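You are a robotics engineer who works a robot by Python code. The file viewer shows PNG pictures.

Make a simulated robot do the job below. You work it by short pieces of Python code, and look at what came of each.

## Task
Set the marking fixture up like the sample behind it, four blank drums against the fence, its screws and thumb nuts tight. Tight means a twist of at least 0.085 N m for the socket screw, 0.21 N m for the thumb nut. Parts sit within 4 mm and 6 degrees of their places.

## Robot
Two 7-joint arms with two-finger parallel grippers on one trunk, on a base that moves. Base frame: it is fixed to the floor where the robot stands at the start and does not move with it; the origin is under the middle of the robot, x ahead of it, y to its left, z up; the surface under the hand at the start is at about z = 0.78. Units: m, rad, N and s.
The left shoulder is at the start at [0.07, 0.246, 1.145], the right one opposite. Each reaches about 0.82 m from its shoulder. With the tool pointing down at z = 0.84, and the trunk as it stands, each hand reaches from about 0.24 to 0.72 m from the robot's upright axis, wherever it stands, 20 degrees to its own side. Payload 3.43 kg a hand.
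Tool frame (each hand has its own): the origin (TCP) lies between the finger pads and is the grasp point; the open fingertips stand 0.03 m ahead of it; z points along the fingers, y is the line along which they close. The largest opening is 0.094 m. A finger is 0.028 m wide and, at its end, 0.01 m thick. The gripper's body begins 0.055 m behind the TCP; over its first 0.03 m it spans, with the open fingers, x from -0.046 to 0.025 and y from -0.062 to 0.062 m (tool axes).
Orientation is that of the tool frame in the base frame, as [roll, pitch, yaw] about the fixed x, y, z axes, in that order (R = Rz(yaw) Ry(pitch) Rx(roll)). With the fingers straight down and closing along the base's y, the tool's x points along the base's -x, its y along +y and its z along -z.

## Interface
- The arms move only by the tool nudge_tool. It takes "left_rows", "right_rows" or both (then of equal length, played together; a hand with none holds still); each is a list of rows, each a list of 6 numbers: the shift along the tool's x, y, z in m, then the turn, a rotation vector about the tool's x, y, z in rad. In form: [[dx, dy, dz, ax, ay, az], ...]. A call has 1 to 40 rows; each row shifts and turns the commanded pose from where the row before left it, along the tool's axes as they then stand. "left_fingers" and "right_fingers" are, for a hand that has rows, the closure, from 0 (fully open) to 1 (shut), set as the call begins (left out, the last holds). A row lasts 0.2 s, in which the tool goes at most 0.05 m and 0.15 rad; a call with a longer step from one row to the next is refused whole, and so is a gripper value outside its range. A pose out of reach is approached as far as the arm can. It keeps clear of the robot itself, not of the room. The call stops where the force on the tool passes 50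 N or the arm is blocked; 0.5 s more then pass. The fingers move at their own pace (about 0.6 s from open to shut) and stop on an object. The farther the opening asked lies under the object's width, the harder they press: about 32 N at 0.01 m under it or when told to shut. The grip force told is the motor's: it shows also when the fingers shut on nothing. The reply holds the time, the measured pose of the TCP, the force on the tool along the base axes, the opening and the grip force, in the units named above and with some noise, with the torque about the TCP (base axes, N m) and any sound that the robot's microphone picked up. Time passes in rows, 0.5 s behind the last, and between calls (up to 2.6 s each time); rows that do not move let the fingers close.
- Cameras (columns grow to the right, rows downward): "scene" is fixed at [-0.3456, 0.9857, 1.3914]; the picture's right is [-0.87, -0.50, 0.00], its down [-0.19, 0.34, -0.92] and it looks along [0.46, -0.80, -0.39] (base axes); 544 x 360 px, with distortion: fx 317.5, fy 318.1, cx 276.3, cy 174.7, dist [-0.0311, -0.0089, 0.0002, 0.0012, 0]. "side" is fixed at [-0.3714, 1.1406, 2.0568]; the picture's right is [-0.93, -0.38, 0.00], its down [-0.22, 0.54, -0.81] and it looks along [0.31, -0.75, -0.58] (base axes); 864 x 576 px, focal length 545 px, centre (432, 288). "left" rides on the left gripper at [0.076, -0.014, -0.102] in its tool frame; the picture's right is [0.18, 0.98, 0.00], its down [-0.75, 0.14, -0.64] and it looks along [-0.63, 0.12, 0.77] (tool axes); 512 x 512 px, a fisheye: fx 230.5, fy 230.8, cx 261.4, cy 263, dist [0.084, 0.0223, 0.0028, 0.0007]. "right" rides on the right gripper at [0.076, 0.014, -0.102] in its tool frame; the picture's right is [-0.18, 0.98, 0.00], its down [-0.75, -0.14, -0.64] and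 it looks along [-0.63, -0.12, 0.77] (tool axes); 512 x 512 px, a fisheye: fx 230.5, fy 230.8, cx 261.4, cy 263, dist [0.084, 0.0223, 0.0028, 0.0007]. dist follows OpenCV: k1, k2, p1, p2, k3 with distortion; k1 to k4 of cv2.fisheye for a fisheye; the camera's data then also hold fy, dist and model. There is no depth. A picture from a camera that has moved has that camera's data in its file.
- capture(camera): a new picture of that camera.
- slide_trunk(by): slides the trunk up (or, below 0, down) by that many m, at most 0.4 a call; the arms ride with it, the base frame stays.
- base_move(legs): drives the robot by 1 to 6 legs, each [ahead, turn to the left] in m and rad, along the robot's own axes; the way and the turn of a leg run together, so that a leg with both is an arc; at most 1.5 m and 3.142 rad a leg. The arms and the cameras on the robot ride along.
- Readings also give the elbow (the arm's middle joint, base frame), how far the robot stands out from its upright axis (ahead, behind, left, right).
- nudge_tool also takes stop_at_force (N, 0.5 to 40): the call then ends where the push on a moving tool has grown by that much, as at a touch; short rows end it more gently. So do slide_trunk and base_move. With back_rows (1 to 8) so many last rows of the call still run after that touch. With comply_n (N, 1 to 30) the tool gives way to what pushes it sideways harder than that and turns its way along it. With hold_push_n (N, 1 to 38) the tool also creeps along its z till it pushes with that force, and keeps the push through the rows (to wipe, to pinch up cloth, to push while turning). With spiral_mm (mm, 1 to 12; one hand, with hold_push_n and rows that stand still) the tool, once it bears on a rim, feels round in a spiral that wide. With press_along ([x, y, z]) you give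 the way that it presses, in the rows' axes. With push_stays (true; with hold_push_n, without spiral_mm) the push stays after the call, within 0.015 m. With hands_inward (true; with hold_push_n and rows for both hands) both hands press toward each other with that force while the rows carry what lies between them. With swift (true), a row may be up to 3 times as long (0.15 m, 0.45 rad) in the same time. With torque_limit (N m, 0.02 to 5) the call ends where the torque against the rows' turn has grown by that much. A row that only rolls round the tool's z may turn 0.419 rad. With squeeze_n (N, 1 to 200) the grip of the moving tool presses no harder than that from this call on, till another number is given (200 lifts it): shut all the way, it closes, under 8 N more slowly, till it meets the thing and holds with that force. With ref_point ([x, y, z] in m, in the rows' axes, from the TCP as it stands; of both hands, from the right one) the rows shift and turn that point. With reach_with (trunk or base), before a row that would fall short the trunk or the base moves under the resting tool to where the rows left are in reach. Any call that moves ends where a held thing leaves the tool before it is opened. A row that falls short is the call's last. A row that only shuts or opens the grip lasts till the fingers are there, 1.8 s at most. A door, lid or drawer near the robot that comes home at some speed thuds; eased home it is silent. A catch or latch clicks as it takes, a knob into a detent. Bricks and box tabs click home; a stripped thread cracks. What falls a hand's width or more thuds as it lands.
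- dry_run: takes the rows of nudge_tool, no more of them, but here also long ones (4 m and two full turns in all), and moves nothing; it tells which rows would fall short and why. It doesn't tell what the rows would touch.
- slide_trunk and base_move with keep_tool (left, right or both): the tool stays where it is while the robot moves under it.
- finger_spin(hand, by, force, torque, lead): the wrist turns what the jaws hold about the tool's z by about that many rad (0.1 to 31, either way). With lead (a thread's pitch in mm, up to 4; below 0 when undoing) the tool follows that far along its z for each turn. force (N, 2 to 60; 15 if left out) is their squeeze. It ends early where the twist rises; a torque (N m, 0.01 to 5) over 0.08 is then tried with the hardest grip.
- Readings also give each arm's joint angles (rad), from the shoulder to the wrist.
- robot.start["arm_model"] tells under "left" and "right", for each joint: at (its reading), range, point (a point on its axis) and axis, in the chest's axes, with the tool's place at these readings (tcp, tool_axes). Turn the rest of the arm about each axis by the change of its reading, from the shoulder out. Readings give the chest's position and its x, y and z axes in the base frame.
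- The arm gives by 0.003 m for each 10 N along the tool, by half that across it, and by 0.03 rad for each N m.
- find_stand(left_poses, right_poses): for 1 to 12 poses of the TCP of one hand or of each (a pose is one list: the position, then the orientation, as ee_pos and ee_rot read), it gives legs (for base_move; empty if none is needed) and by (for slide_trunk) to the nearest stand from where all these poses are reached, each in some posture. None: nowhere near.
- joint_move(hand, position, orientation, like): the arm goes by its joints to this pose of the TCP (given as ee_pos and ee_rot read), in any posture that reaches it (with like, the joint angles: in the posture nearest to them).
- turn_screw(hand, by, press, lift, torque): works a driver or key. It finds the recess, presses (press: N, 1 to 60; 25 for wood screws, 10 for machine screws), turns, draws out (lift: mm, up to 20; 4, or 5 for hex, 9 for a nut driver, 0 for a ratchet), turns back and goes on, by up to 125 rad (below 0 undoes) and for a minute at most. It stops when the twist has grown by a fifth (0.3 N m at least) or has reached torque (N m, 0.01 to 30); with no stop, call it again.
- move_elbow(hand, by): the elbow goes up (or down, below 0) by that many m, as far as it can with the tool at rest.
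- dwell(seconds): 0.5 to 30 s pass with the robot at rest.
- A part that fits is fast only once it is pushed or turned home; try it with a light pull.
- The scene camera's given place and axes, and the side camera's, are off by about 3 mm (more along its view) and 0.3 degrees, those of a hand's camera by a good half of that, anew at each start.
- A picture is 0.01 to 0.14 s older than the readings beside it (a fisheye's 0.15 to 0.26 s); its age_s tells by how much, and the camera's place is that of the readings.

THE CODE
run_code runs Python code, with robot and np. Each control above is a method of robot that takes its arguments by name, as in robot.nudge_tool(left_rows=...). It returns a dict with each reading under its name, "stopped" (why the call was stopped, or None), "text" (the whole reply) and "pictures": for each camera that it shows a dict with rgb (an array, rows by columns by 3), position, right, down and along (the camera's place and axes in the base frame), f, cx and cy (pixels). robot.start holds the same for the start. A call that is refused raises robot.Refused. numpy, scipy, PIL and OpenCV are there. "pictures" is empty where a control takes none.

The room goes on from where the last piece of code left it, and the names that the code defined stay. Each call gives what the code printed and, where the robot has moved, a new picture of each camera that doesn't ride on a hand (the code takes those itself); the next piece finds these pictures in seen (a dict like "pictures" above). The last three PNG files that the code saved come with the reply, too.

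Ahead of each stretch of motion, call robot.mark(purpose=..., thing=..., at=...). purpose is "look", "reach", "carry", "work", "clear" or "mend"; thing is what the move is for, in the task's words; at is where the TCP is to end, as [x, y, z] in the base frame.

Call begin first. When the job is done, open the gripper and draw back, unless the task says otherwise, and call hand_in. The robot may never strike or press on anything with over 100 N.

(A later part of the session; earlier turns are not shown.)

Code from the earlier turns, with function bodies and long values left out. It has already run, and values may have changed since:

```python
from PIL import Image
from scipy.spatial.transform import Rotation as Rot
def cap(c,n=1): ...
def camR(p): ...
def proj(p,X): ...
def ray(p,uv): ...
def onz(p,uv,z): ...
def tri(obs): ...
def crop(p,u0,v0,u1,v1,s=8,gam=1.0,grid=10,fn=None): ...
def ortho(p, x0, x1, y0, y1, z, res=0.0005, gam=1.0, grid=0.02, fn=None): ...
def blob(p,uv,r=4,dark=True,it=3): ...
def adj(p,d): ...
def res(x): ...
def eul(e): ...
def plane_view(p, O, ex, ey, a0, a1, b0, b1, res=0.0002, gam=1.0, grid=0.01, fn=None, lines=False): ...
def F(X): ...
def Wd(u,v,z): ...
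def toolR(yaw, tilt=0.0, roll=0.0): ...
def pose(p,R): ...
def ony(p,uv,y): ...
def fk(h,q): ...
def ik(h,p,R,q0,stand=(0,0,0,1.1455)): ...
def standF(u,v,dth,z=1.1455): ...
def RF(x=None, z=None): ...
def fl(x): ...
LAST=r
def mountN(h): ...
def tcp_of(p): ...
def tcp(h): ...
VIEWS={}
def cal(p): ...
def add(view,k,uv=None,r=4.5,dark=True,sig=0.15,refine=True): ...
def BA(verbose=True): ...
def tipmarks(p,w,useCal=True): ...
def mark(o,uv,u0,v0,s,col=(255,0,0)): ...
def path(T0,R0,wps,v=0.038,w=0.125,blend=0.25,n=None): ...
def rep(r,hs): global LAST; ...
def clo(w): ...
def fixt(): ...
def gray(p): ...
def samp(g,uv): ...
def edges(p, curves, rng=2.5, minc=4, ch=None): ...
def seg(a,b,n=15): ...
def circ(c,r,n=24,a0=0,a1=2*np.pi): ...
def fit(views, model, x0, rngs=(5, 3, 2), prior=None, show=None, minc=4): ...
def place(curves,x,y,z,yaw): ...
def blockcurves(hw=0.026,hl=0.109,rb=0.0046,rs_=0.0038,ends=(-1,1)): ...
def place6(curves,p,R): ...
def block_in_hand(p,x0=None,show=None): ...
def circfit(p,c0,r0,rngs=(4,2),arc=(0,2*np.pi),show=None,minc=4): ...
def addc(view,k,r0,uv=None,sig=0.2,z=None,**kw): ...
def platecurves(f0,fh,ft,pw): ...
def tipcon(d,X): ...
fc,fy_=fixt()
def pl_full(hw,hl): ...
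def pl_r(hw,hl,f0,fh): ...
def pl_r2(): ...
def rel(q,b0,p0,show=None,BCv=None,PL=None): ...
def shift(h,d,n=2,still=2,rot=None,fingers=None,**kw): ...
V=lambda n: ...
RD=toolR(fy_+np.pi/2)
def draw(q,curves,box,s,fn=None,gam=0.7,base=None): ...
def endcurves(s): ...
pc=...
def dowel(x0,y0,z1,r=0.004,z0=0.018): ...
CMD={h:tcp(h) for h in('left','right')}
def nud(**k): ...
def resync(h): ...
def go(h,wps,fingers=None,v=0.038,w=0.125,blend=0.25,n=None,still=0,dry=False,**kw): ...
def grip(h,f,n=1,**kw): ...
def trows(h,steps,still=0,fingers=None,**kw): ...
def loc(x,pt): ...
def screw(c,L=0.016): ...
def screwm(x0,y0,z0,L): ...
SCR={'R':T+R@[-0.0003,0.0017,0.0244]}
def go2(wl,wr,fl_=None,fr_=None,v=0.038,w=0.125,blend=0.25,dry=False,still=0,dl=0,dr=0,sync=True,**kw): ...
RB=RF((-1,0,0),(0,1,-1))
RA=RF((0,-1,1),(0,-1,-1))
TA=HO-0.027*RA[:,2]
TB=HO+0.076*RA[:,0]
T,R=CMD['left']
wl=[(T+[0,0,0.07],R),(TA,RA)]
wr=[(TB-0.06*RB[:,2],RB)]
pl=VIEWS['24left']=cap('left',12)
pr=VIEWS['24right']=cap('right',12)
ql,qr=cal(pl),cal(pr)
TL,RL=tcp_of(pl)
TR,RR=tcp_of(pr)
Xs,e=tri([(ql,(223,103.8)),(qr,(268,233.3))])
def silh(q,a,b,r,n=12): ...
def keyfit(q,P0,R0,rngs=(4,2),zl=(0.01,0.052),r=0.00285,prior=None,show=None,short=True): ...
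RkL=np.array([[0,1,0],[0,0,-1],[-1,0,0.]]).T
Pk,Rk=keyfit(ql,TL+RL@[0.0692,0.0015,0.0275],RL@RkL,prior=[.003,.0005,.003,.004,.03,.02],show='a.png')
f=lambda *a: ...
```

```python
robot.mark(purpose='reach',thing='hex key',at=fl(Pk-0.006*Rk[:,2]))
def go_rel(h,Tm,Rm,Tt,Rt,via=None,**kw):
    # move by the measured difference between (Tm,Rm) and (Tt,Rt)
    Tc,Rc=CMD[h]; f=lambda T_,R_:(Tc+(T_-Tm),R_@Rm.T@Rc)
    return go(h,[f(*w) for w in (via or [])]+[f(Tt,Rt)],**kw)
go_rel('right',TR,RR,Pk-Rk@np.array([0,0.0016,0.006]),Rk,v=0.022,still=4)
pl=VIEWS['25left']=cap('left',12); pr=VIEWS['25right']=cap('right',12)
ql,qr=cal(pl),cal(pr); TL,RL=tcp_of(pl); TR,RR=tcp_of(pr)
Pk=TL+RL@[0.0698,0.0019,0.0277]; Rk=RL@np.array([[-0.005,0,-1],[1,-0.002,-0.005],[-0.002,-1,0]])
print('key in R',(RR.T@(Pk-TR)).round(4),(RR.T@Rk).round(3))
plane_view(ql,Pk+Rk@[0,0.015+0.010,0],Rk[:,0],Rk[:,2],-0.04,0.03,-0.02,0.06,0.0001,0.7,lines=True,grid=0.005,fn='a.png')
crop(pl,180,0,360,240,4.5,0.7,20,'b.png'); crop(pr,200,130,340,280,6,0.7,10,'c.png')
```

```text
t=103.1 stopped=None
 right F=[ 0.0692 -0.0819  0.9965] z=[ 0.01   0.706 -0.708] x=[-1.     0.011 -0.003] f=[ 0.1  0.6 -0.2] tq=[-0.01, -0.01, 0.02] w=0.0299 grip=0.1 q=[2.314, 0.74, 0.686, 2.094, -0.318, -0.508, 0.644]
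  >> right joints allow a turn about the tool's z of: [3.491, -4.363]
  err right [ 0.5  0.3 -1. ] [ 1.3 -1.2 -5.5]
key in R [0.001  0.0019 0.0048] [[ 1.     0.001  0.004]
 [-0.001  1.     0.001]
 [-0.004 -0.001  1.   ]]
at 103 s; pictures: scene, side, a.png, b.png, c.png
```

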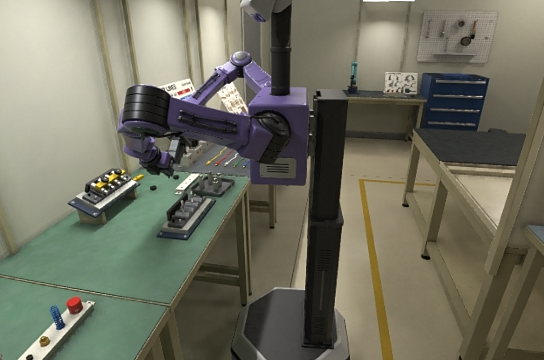

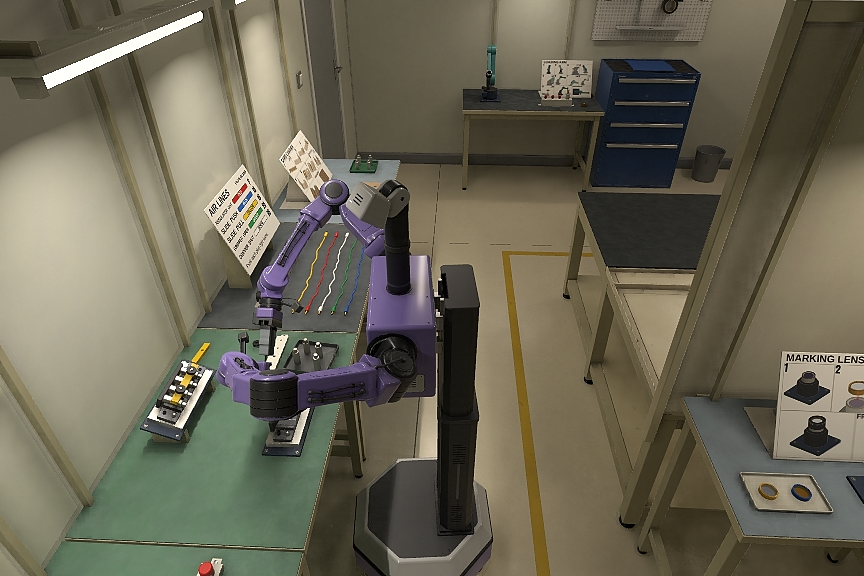

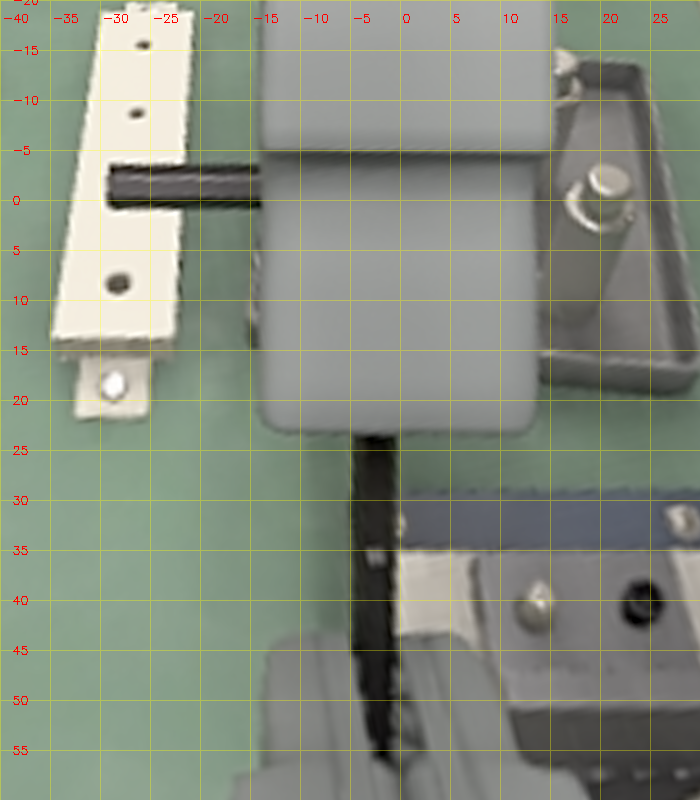

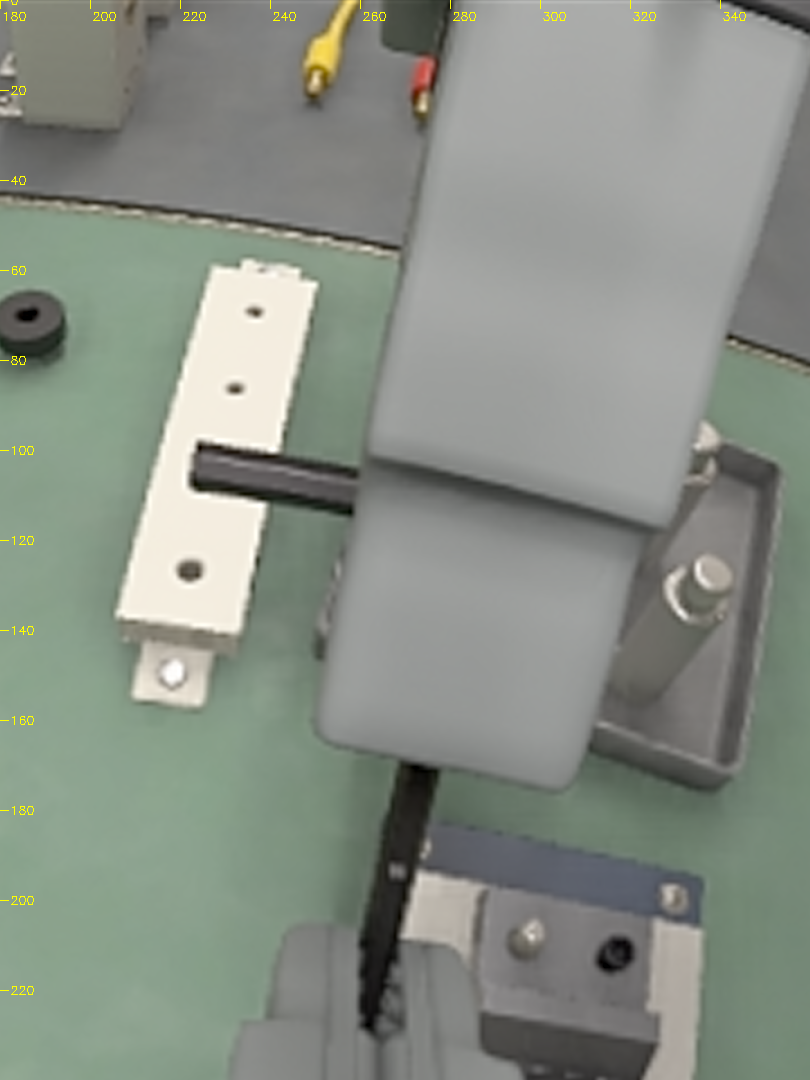

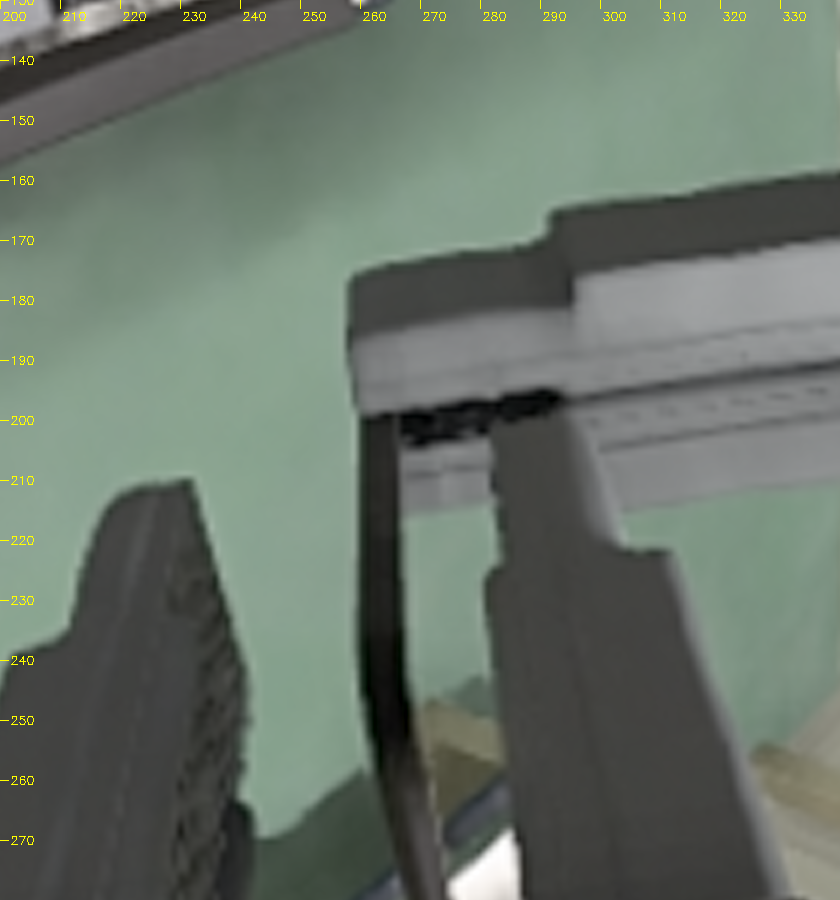

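```python
trows('right',[((0.0005,0.0018,0),1)],still=0)
grip('right',1.0,2)
print(LAST['left_ft_force'],LAST['left_torque'])
pl=VIEWS['26left']=cap('left',12); pr=VIEWS['26right']=cap('right',12)
HOL,HOR=tcp_of(pl),tcp_of(pr); HOCMD={h:CMD[h] for h in CMD}
robot.mark(purpose='clear',thing='hex key',at=fl(TA-0.06*RA[:,2]))
grip('left',clo(0.03),1)
pl=cap('left',12); pr=cap('right',12)
crop(pl,180,60,360,240,5,0.7,20,'a.png')
```

```text
t=103.7 stopped=None
 right F=[ 0.0682 -0.0818  0.9983] z=[ 0.009  0.706 -0.708] x=[-1.     0.009 -0.003] f=[0.5 0.5 0.4] tq=[-0.05, -0.01, 0.0] w=0.0299 grip=0.0 q=[2.316, 0.735, 0.689, 2.094, -0.314, -0.506, 0.648]
  >> right joints allow a turn about the tool's z of: [3.491, -4.363]
  err right [-0.1 -1.  -0. ] [ 1.  -0.1 -5.8]
t=104.7 stopped=None
 right F=[ 0.0685 -0.0822  0.9988] z=[ 0.009  0.707 -0.707] x=[-1.     0.011 -0.002] f=[ 0.  -1.7  1.8] tq=[0.03, 0.01, -0.08] w=0.0044 grip=31.9 q=[2.318, 0.735, 0.689, 2.094, -0.312, -0.506, 0.649]
  >> right joints allow a turn about the tool's z of: [3.491, -4.363]
  err right [ 0.2 -1.   0.5] [-0.1 -0.7 -2.6]
[-1.4, 1.2, -1.8] [0.07, -0.03, 0.05]
t=105.3 stopped=None
 left F=[ 0.0708 -0.0087  0.9652] z=[ 0.001 -0.705 -0.709] x=[-0.    -0.709  0.705] f=[-0.2 -0.9  0.4] tq=[-0.01, -0.01, -0.03] w=0.0304 grip=0.0 q=[2.084, 0.613, 0.831, 1.906, -0.23, -0.641, 2.046]
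  >> left joints allow a turn about the tool's z of: [5.934, -1.745]
  err left [0.8 1.1 0.9] [ 1.  -2.9  0.2]
at 105 s; pictures: scene, side, a.png
```

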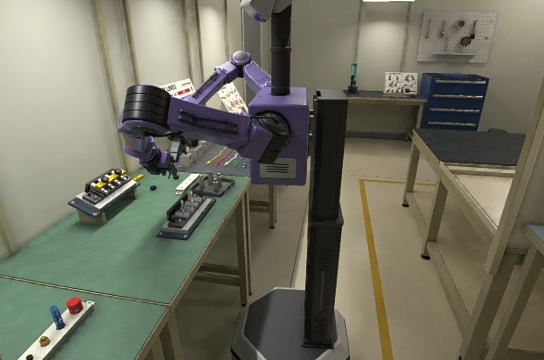

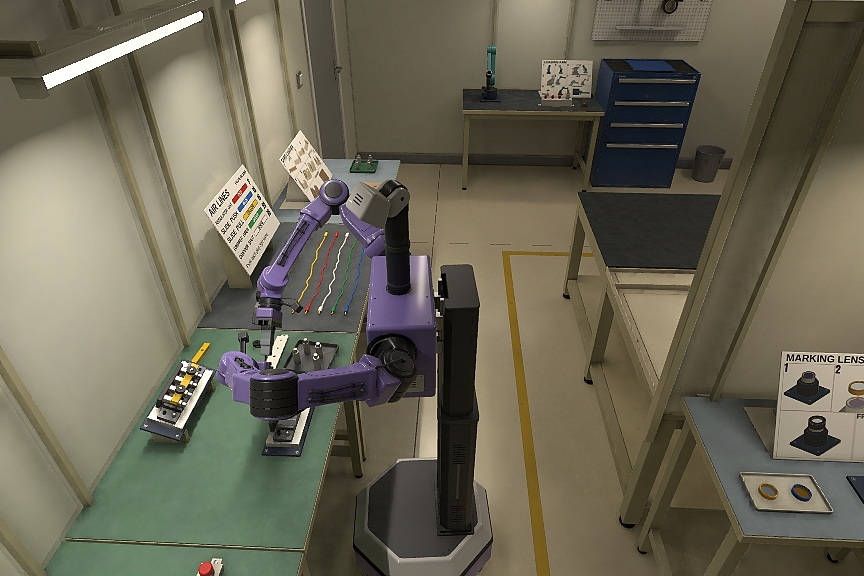

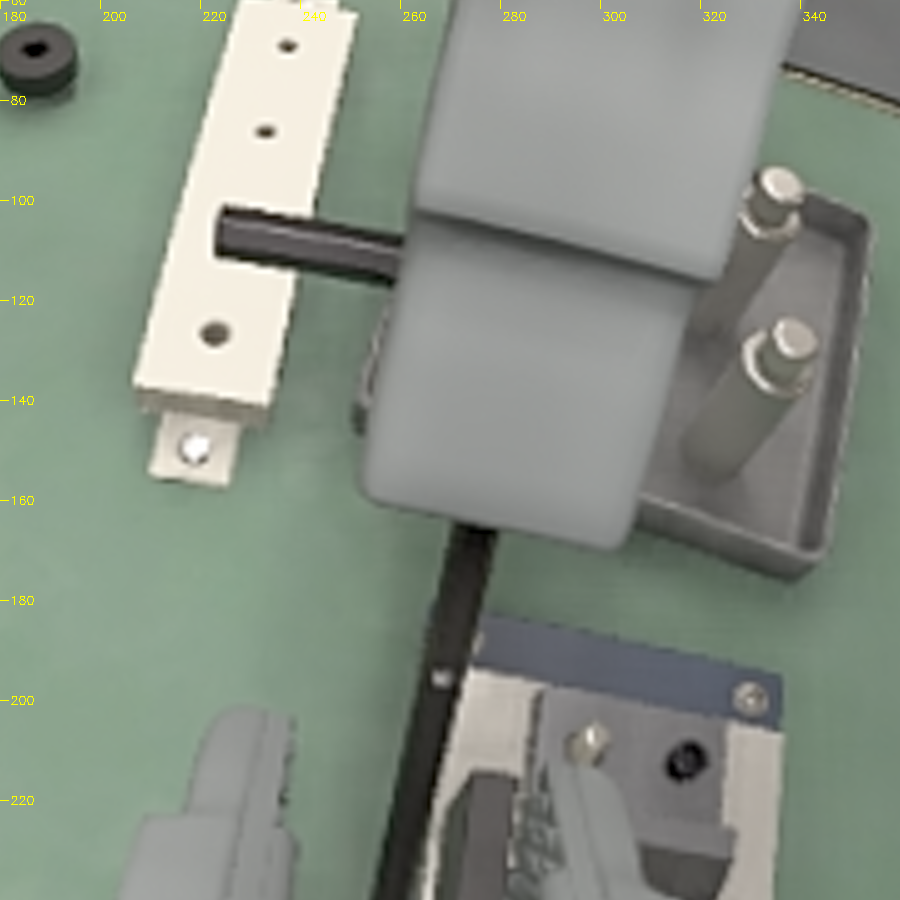

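```python
ql=cal(pl); TR,RR=tcp_of(pr)
plane_view(ql,TR+RR@[0,0.0016,0],RR[:,0],RR[:,2],-0.04,0.03,-0.005,0.11,0.00012,0.7,lines=True,grid=0.005,fn='a.png')
KT=np.array([0.0004,0.0016,0.099])
T,R=CMD['left']
wl=[(T-0.06*R[:,2],R),(Wd(0.10,0.30,1.01),RA)]
tg=SCR['R']+[0,0,0.010]-RD@KT
wr=[(tg+[0,0,0.04],RD),(tg,RD)]
robot.mark(purpose='carry',thing='hex key',at=fl(tg))
go2(wl,wr,dr=3,dry=True)
go2(wl,wr,dr=3,still=4)
pr=VIEWS['27right']=cap('right',12); pl=VIEWS['27left']=cap('left',12)
crop(pr,200,130,320,240,8,0.6,10,'b.png'); crop(pl,100,0,512,330,2.5,0.7,20,'c.png')
```

```text
21 every row is in reach
t=110.4 stopped=None
 left F=[0.0989 0.3009 1.0101] z=[ 0.001 -0.705 -0.709] x=[ 0.001 -0.709  0.705] f=[-1.  -0.3 -0.5] tq=[-0.03, 0.0, 0.01] w=0.0304 grip=0.1 q=[2.199, 1.103, 0.7, 1.475, 0.005, -1.56, 1.925]
 right F=[-0.0137 -0.0906  0.9333] z=[ 0.001 -0.001 -1.   ] x=[ 0.001 -1.     0.001] f=[ 0.5 -0.7 -0.2] tq=[-0.02, -0.02, 0.01] w=0.0044 grip=32.1 q=[2.316, 0.295, 0.831, 2.149, -0.822, -1.014, 0.199]
  >> left joints allow a turn about the tool's z of: [5.236, -1.571]
  >> right joints allow a turn about the tool's z of: [3.142, -3.665]
  err left [-1.1  0.9  0.1] [ 1.3 -3.2 -1.1]
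  err right [-0.3 -1.2  0.6] [1.3 1.2 0. ]
at 110 s; pictures: scene, side, a.png, b.png, c.png
```

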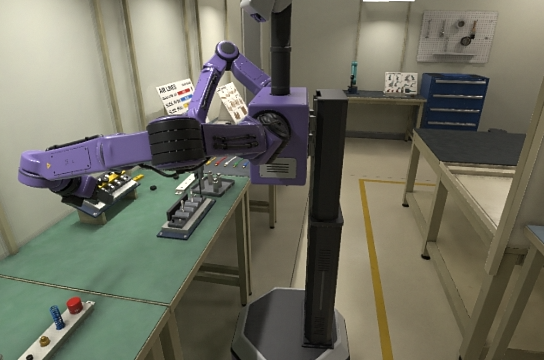

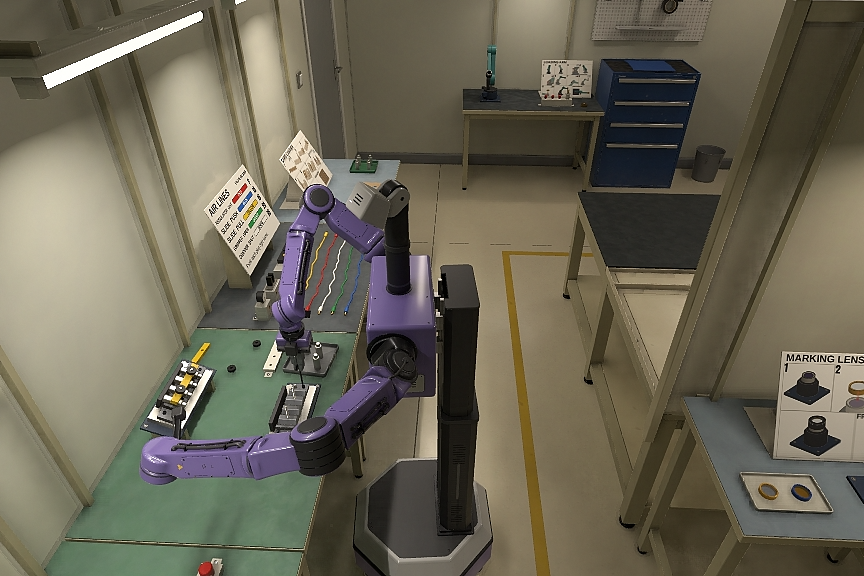

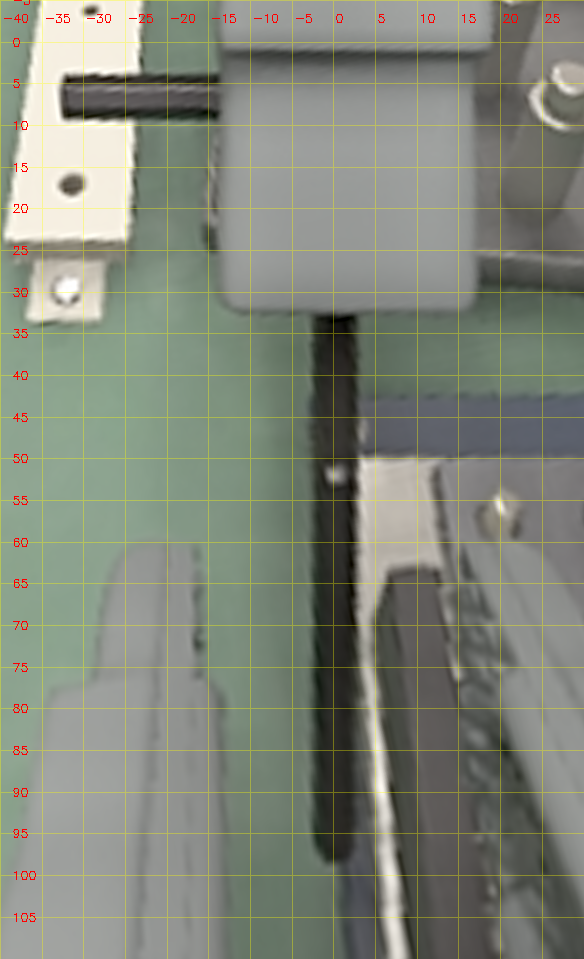

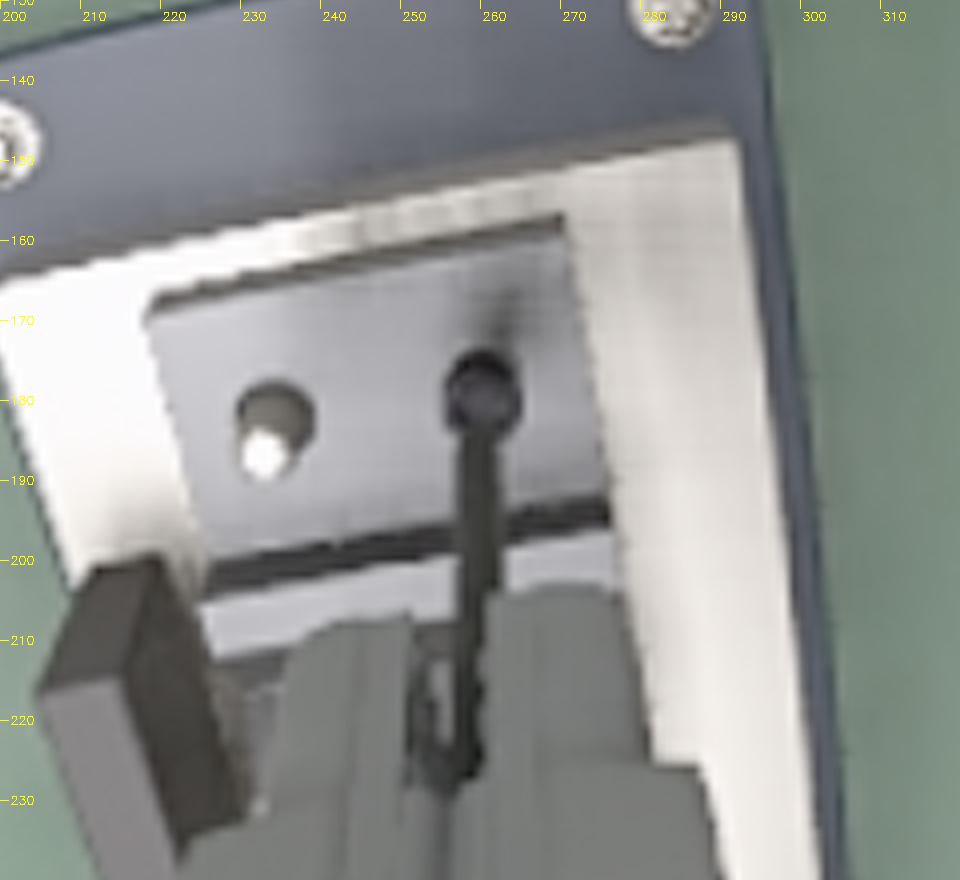

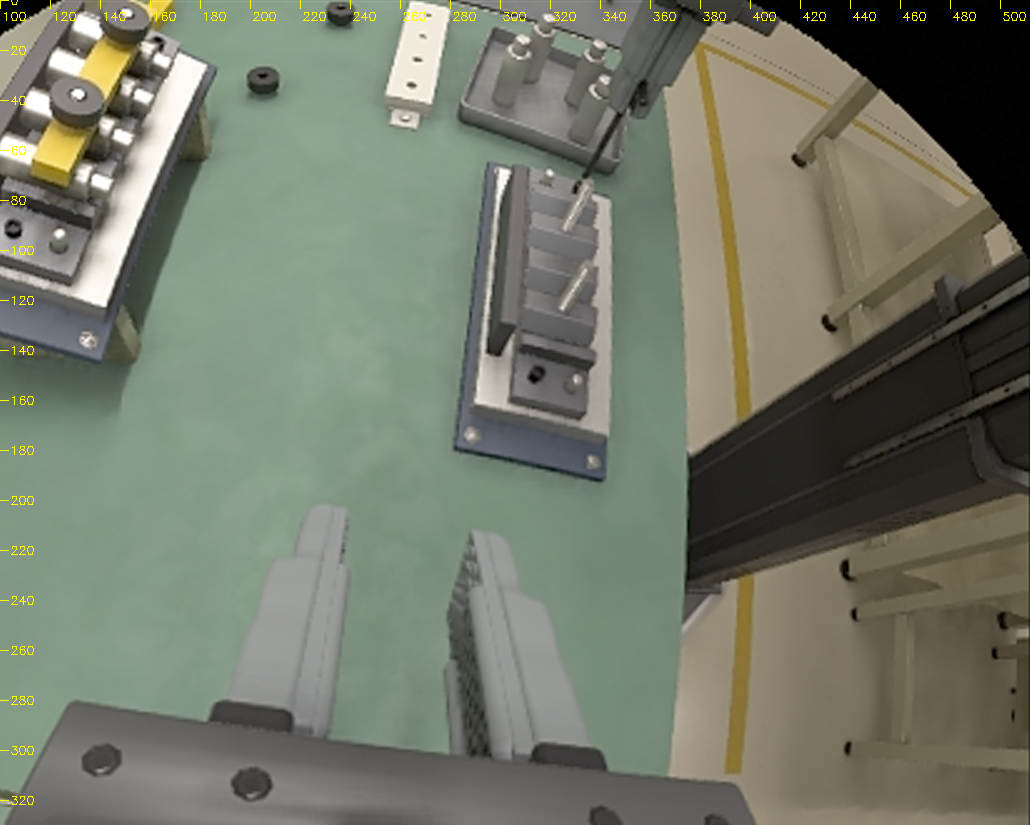

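```python
p=pr; q=cal(p); T,R=tcp_of(p)
ec3=[seg((-0.026,-0.109,0),(0.026,-0.109,0)),seg((-0.026,-0.109,0.01),(-0.026,-0.08,0.01),10),seg((0.026,-0.109,0.01),(0.026,-0.08,0.01))]
x=fit([q],lambda x:place(pc+ec3,*x[:4]),[*Wd(-0.0018,0.0022,0.804),fy_],rngs=(3,2,1.5)); x=np.r_[x,x[0],x[1],x[3]]
print(F(x[:3]).round(4),np.degrees(x[3]))
h0=loc(x,[-0.013,-0.093,0.0198]); print('by model',(R.T@(h0-T)).round(4))
h1=onz(q,(260.4,179.9),h0[2]); print('by head',(R.T@(h1-T)).round(4))
KT=np.array([0.0,0.0016,0.0985])
cv=place6([circ(KT,0.0027),seg(KT+[0,-0.0025,-0.05],KT+[0,-0.0025,0]),seg(KT+[0,0.0025,-0.05],KT+[0,0.0025,0])],T,R)+[circ(h1,0.005)]
a=draw(q,cv,(247,168,273,210),20,gam=0.45); Image.fromarray(np.hstack([a,crop(q,247,168,273,210,20,0.45,10)])).save('a.png')
```

```text
fit rms px 0.25 n 105
[-0.0013  0.0011  0.8044] 18.98600966306809
by model [0.0011 0.0011 0.1091]
by head [0.0016 0.0015 0.1091]
at 110 s; pictures: a.png
```

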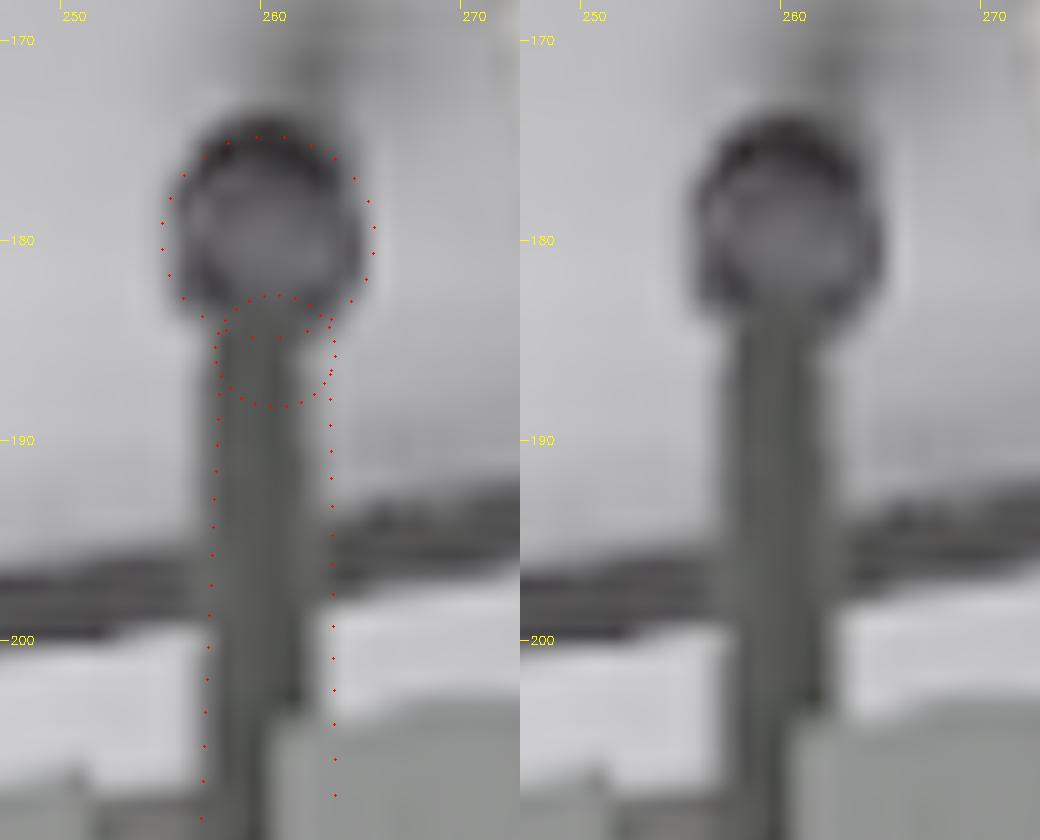

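```python
KT=np.array([0.0,0.0009,0.0985])
robot.mark(purpose='work',thing='socket screw',at=fl(T+[0,0,-0.018]))
trows('right',[((0.0014,0.0005,0.0058),2)])
r=robot.turn_screw(hand='right',by=60,press=10,lift=5,torque=0.25)
rep(r,['right']); print({k:v for k,v in r.items() if not k.startswith(('left','right')) and k not in('text','pictures')})
p=cap('right',8); crop(p,180,110,340,250,6,0.6,10,'a.png'); p=cap('left',8); crop(p,280,20,400,120,8,0.6,10,'b.png')
```

```text
t=111.3 stopped=None
 right F=[-0.0143 -0.0909  0.9263] z=[ 0.002 -0.003 -1.   ] x=[ 0.004 -1.     0.003] f=[ 0.4 -0.4  1.1] tq=[-0.01, -0.02, 0.04] w=0.0044 grip=32.0 q=[2.3, 0.298, 0.831, 2.152, -0.848, -1.012, 0.213]
  >> right joints allow a turn about the tool's z of: [3.142, -3.665]
  err right [-0.2  0.3 -0.8] [ 1.9  2.4 -2.8]
t=167.0 stopped=None
 right F=[-0.0152 -0.0923  0.929 ] z=[-0.009  0.002 -1.   ] x=[-0.065 -0.998 -0.002] f=[-0.  -0.4 -0.2] tq=[-0.01, -0.03, -0.01] w=0.0045 grip=31.8 q=[2.503, 0.105, 0.675, 2.15, -0.565, -0.782, -0.024]
  >> turned: 5.445
{'stopped': None, 'time': 167.0, 'trunk travel left (down, up)': [-0.73, 0.11], 'robot x, y, heading': [0.1023, 0.0671, 0.433], 'stands out': [0.583, 0.272, 0.568, 0.332], 'chest position': [0.1041, 0.0685, 1.1484], 'chest axes': [[0.9071, 0.4209, 0.0], [-0.4209, 0.9071, 0.0], [0.0, 0.0, 1.0]], 'turned': 5.445}
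at 167 s; pictures: scene, side, a.png, b.png
```

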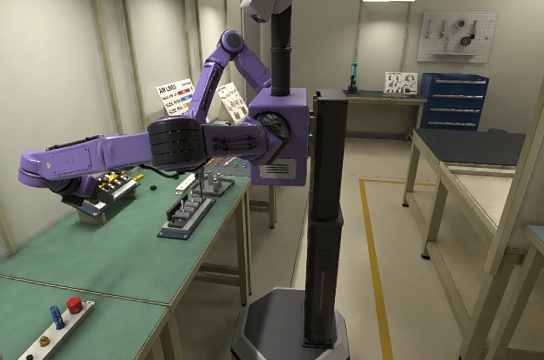

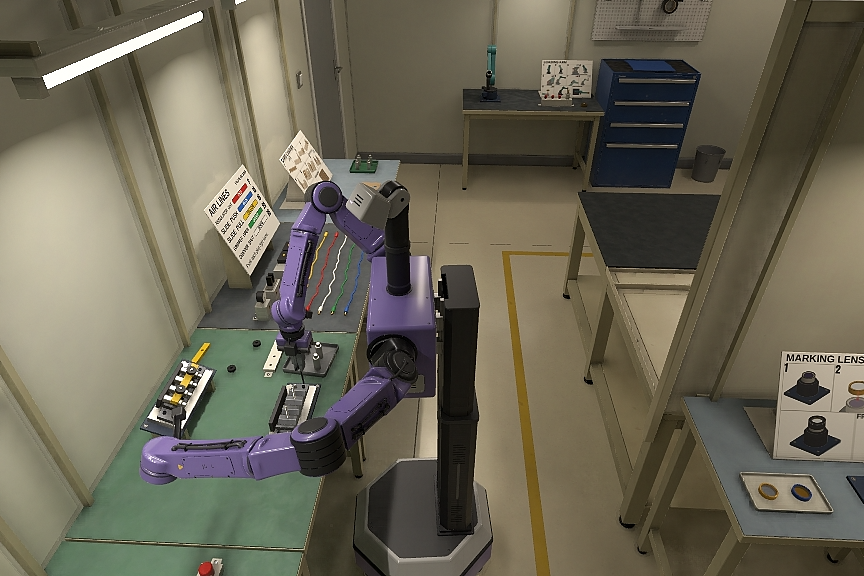

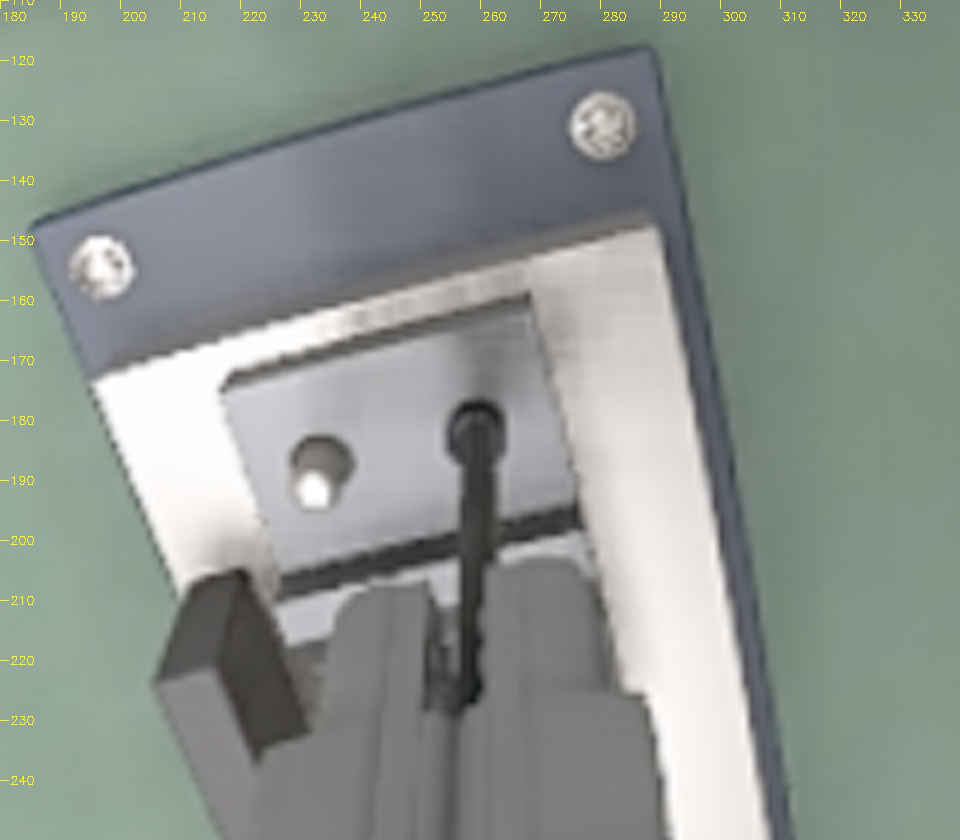

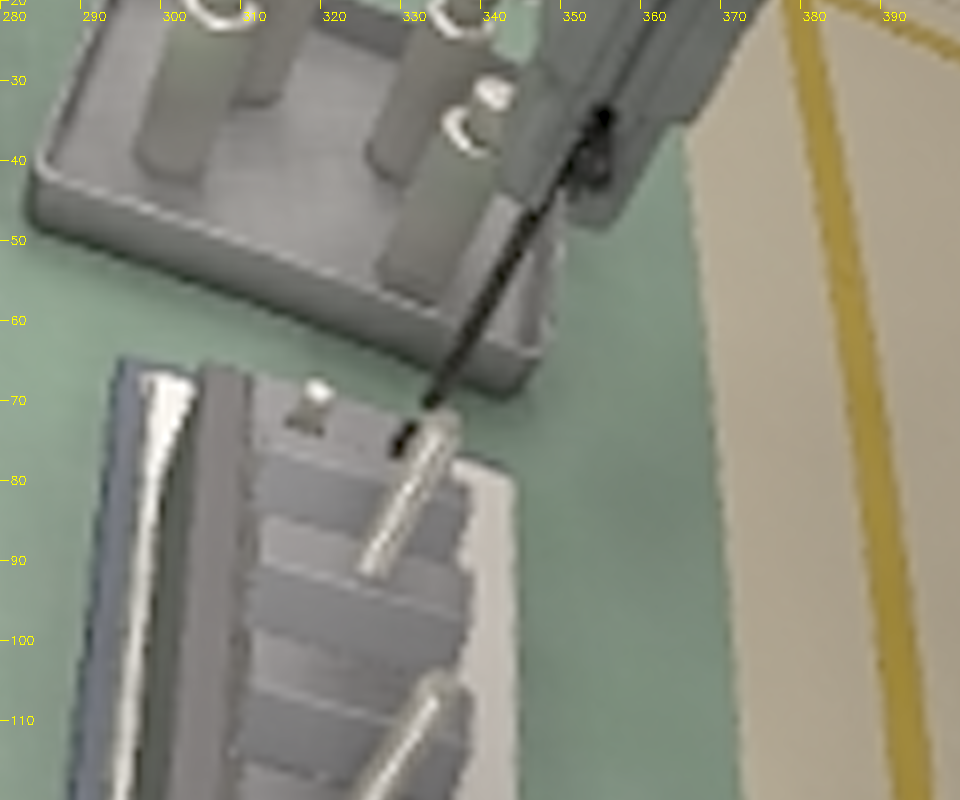

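```python
print(r['text'])
pl=VIEWS['28left']=cap('left',16); pr=VIEWS['28right']=cap('right',16)
a=crop(VIEWS['27left'],312,60,342,85,18,0.6,5); b=crop(pl,312,60,342,85,18,0.6,5); Image.fromarray(np.hstack([a,b])).save('a.png')
q=cal(pr); T,R=tcp_of(pr)
x=fit([q],lambda x:place(pc+ec3,*x[:4]),[*Wd(-0.0015,0.0015,0.804),fy_],rngs=(3,2,1.5)); x=np.r_[x,x[0],x[1],x[3]]
h0=loc(x,[-0.013,-0.093,0.019]); print('by model',(R.T@(h0-T)).round(4))
cv=place6([circ(KT,0.0027),seg(KT+[0,-0.0025,-0.05],KT+[0,-0.0025,0]),seg(KT+[0,0.0025,-0.05],KT+[0,0.0025,0])],T,R)+[circ(h0,0.005)]
a=draw(q,cv,(247,170,273,212),20,gam=0.45); Image.fromarray(np.hstack([a,crop(q,247,170,273,212,20,0.45,10)])).save('b.png')
```

```text
time: 167.0
left_ee_pos: [0.4354, 0.5777, 1.0086]
left_ee_rot: [3.14, -0.784, -1.234]
left_ft_force: [0.0, 0.1, 0.7]
left_torque: [0.03, -0.01, 0.0]
left_width: 0.0304
left_finger_force: 0.0
left_joint angles: [2.206, 1.105, 0.7, 1.477, 0.007, -1.567, 1.932]
left_elbow: [0.0786, 0.6041, 1.2156]
right_ee_pos: [0.4575, 0.169, 0.9289]
right_ee_rot: [3.133, 0.002, -1.302]
right_ft_force: [0.1, -0.4, -0.2]
right_torque: [-0.01, -0.03, -0.01]
right_width: 0.0045
right_finger_force: 31.8
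right_joint angles: [2.503, 0.105, 0.675, 2.15, -0.565, -0.782, -0.024]
right_elbow: [0.4512, -0.057, 1.3669]
trunk travel left (down, up): [-0.73, 0.11]
robot x, y, heading: [0.1023, 0.0671, 0.433]
stands out: [0.583, 0.272, 0.568, 0.332]
chest position: [0.1041, 0.0685, 1.1484]
chest axes: [[0.9071, 0.4209, 0.0], [-0.4209, 0.9071, 0.0], [0.0, 0.0, 1.0]]
turned: 5.445
fit rms px 0.27 n 105
by model [-2.000e-04  1.000e-04  1.056e-01]
at 167 s; pictures: a.png, b.png
```

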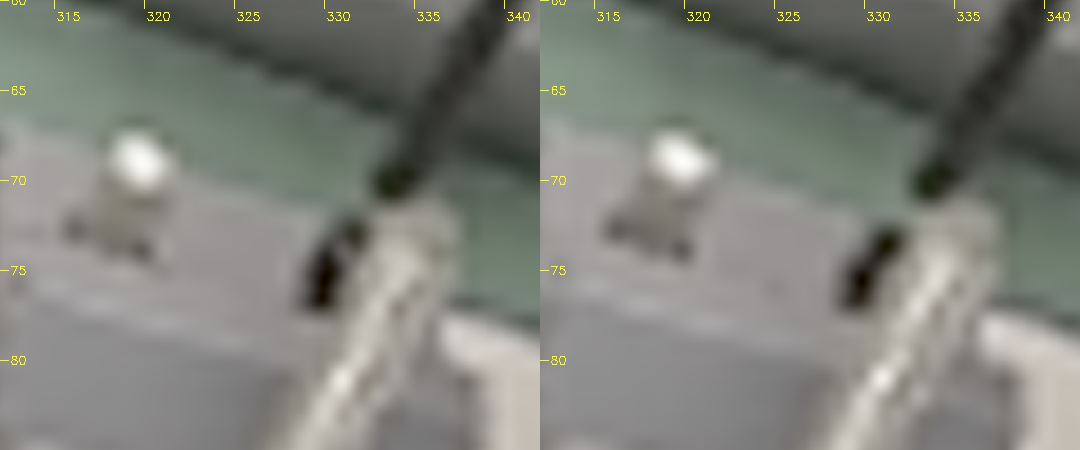

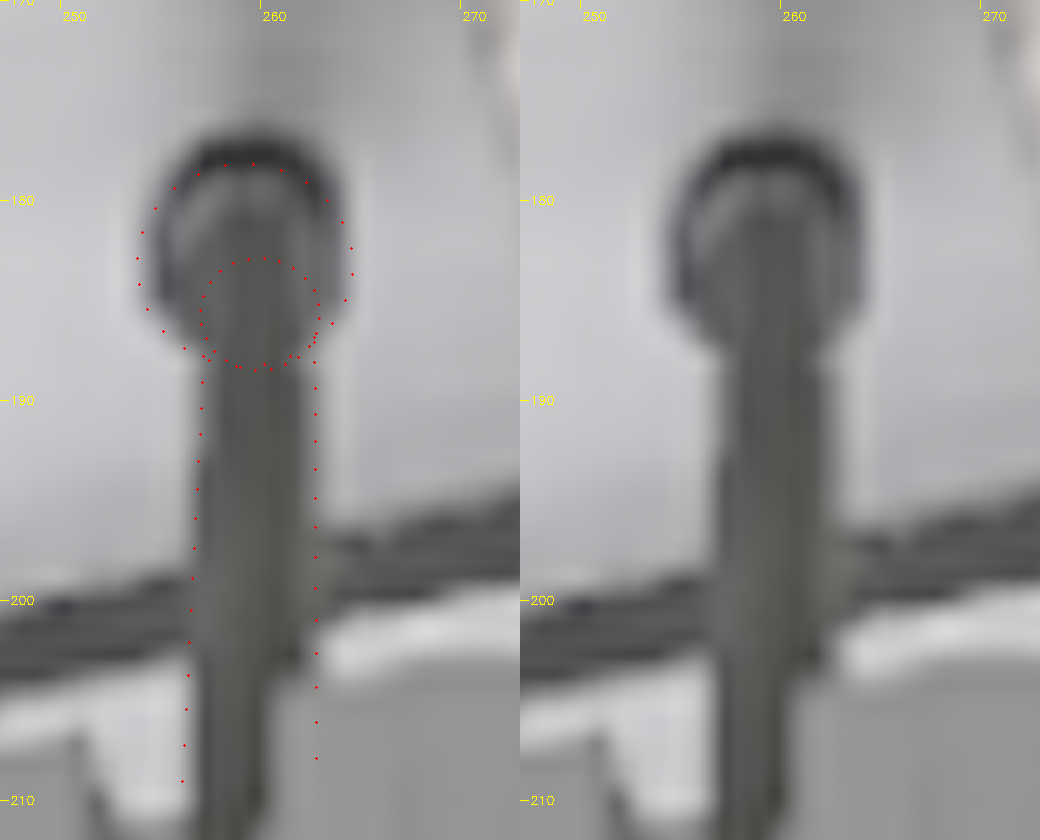

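```python
resync('right'); Tstart,_=tcp('right')
robot.mark(purpose='work',thing='socket screw',at=fl(Tstart+[0,0,-0.013]))
trows('right',[((0,-0.0003,0.005),1),((0,0,0.009),5)],stop_at_force=4,still=1)
T,R=tcp('right'); print('travel',Tstart[2]-T[2])
```

```text
t=168.3 stopped=stopped in row 4 (right hand): the force on the tool changed by as much as was asked; the commanded pose now lies on the row's line, as far along as the tool got
 right F=[-0.0122 -0.0917  0.9229] z=[-0.009  0.003 -1.   ] x=[-0.065 -0.998 -0.002] f=[-0.   0.2  0. ] tq=[-0.02, 0.01, 0.01] w=0.0045 grip=32.5 q=[2.491, 0.094, 0.667, 2.145, -0.576, -0.766, -0.026]
  >> right joints allow a turn about the tool's z of: [2.094, -3.665]
  >> stopped in row 4 (right hand): the force on the tool changed by as much as was asked; the commanded pose now lies on the row's line, as far along as the tool got
  err right [2.9 0.6 7.9] [-0.3 -0.6  0.5]
travel 0.006059829769264891
at 168 s; pictures: scene, side
```

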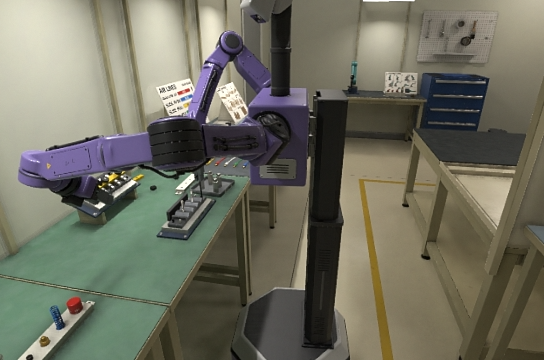

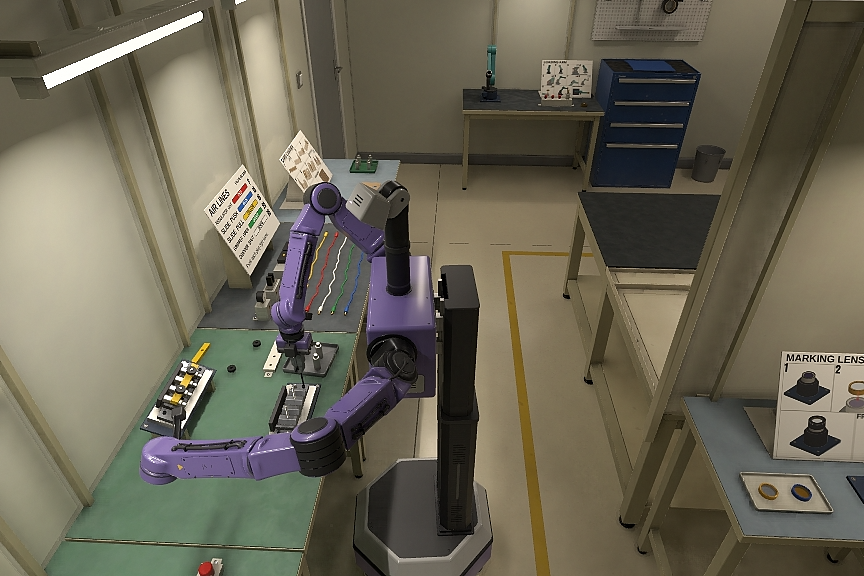

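```python
def endfit(p,s=-1,x0=None):
    q=cal(p); T,R=tcp_of(p)
    x=fit([q],lambda x:place(pc+ec3,*x[:4]),[*Wd(-0.0013,0.0012,0.804),fy_] if x0 is None else x0,rngs=(4,3,2,1.5)); x=np.r_[x,x[0],x[1],x[3]]
    return q,T,R,x
def keyview(p,x,hz=0.0195,s=-1,fn='a.png'):
    q=cal(p); T,R=tcp_of(p); h0=loc(x,[s*0.013,s*0.093,hz]); print('plate',F(x[:3]).round(4),'head in tool',(R.T@(h0-T)).round(4))
    cv=place6([circ(KT,0.0027),seg(KT+[0,-0.0025,-0.05],KT+[0,-0.0025,0]),seg(KT+[0,0.0025,-0.05],KT+[0,0.0025,0])],T,R)+[circ(h0,0.005)]
    a=draw(q,cv,(245,172,275,208),18,gam=0.45); Image.fromarray(np.hstack([a,crop(q,245,172,275,208,18,0.45,10)])).save(fn)
p=cap('right',16); q,T,R,x=endfit(p); keyview(p,x)
pl=cap('left',16); crop(pl,312,60,342,85,18,0.6,5,'b.png')
```

```text
fit rms px 0.16 n 105
plate [-8.000e-04  2.200e-03  8.029e-01] head in tool [-0.0006  0.0007  0.1006]
at 168 s; pictures: a.png, b.png
```

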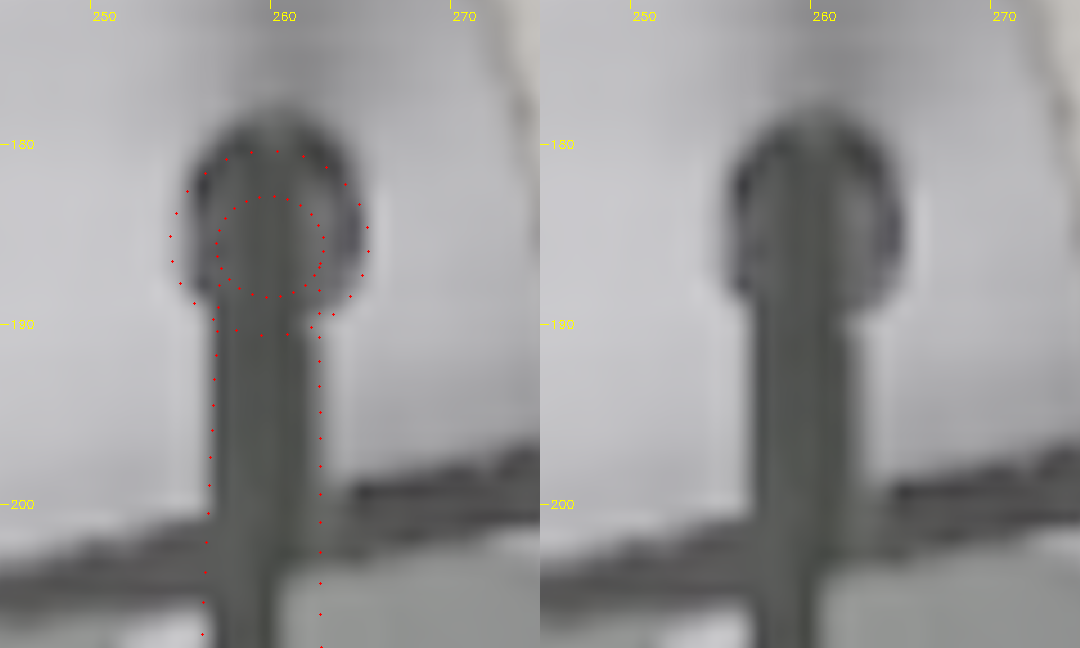

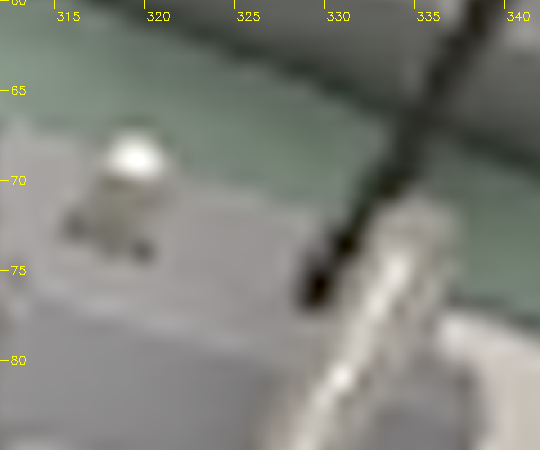

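```python
Tstart,_=tcp('right')
rows=[[0,0.0005,0,0,0,0]]+[[0,0,0,0,0,0.16]]*8
r=nud(right_rows=rows,hold_push_n=4)
T,R=tcp('right'); print('travel',Tstart[2]-T[2])
p=cap('right',16); crop(p,235,160,285,215,14,0.45,10,'a.png')
pl=cap('left',16); crop(pl,312,60,342,85,18,0.6,5,'b.png')
```

```text
t=170.7 stopped=None
 right F=[-0.0138 -0.09    0.9234] z=[-0.005 -0.002 -1.   ] x=[-0.974 -0.225  0.005] f=[-0.2  2.4  2.8] tq=[0.03, 0.05, -0.03] w=0.0045 grip=32.1 q=[2.67, -0.169, 0.548, 2.149, -0.059, -0.604, 0.775]
  >> right joints allow a turn about the tool's z of: [0.698, -4.887]
  err right [-1.2  1.7  0.5] [ 4.6 -3.1 -1. ]
travel -0.0004976675208355763
at 171 s; pictures: scene, side, a.png, b.png
```

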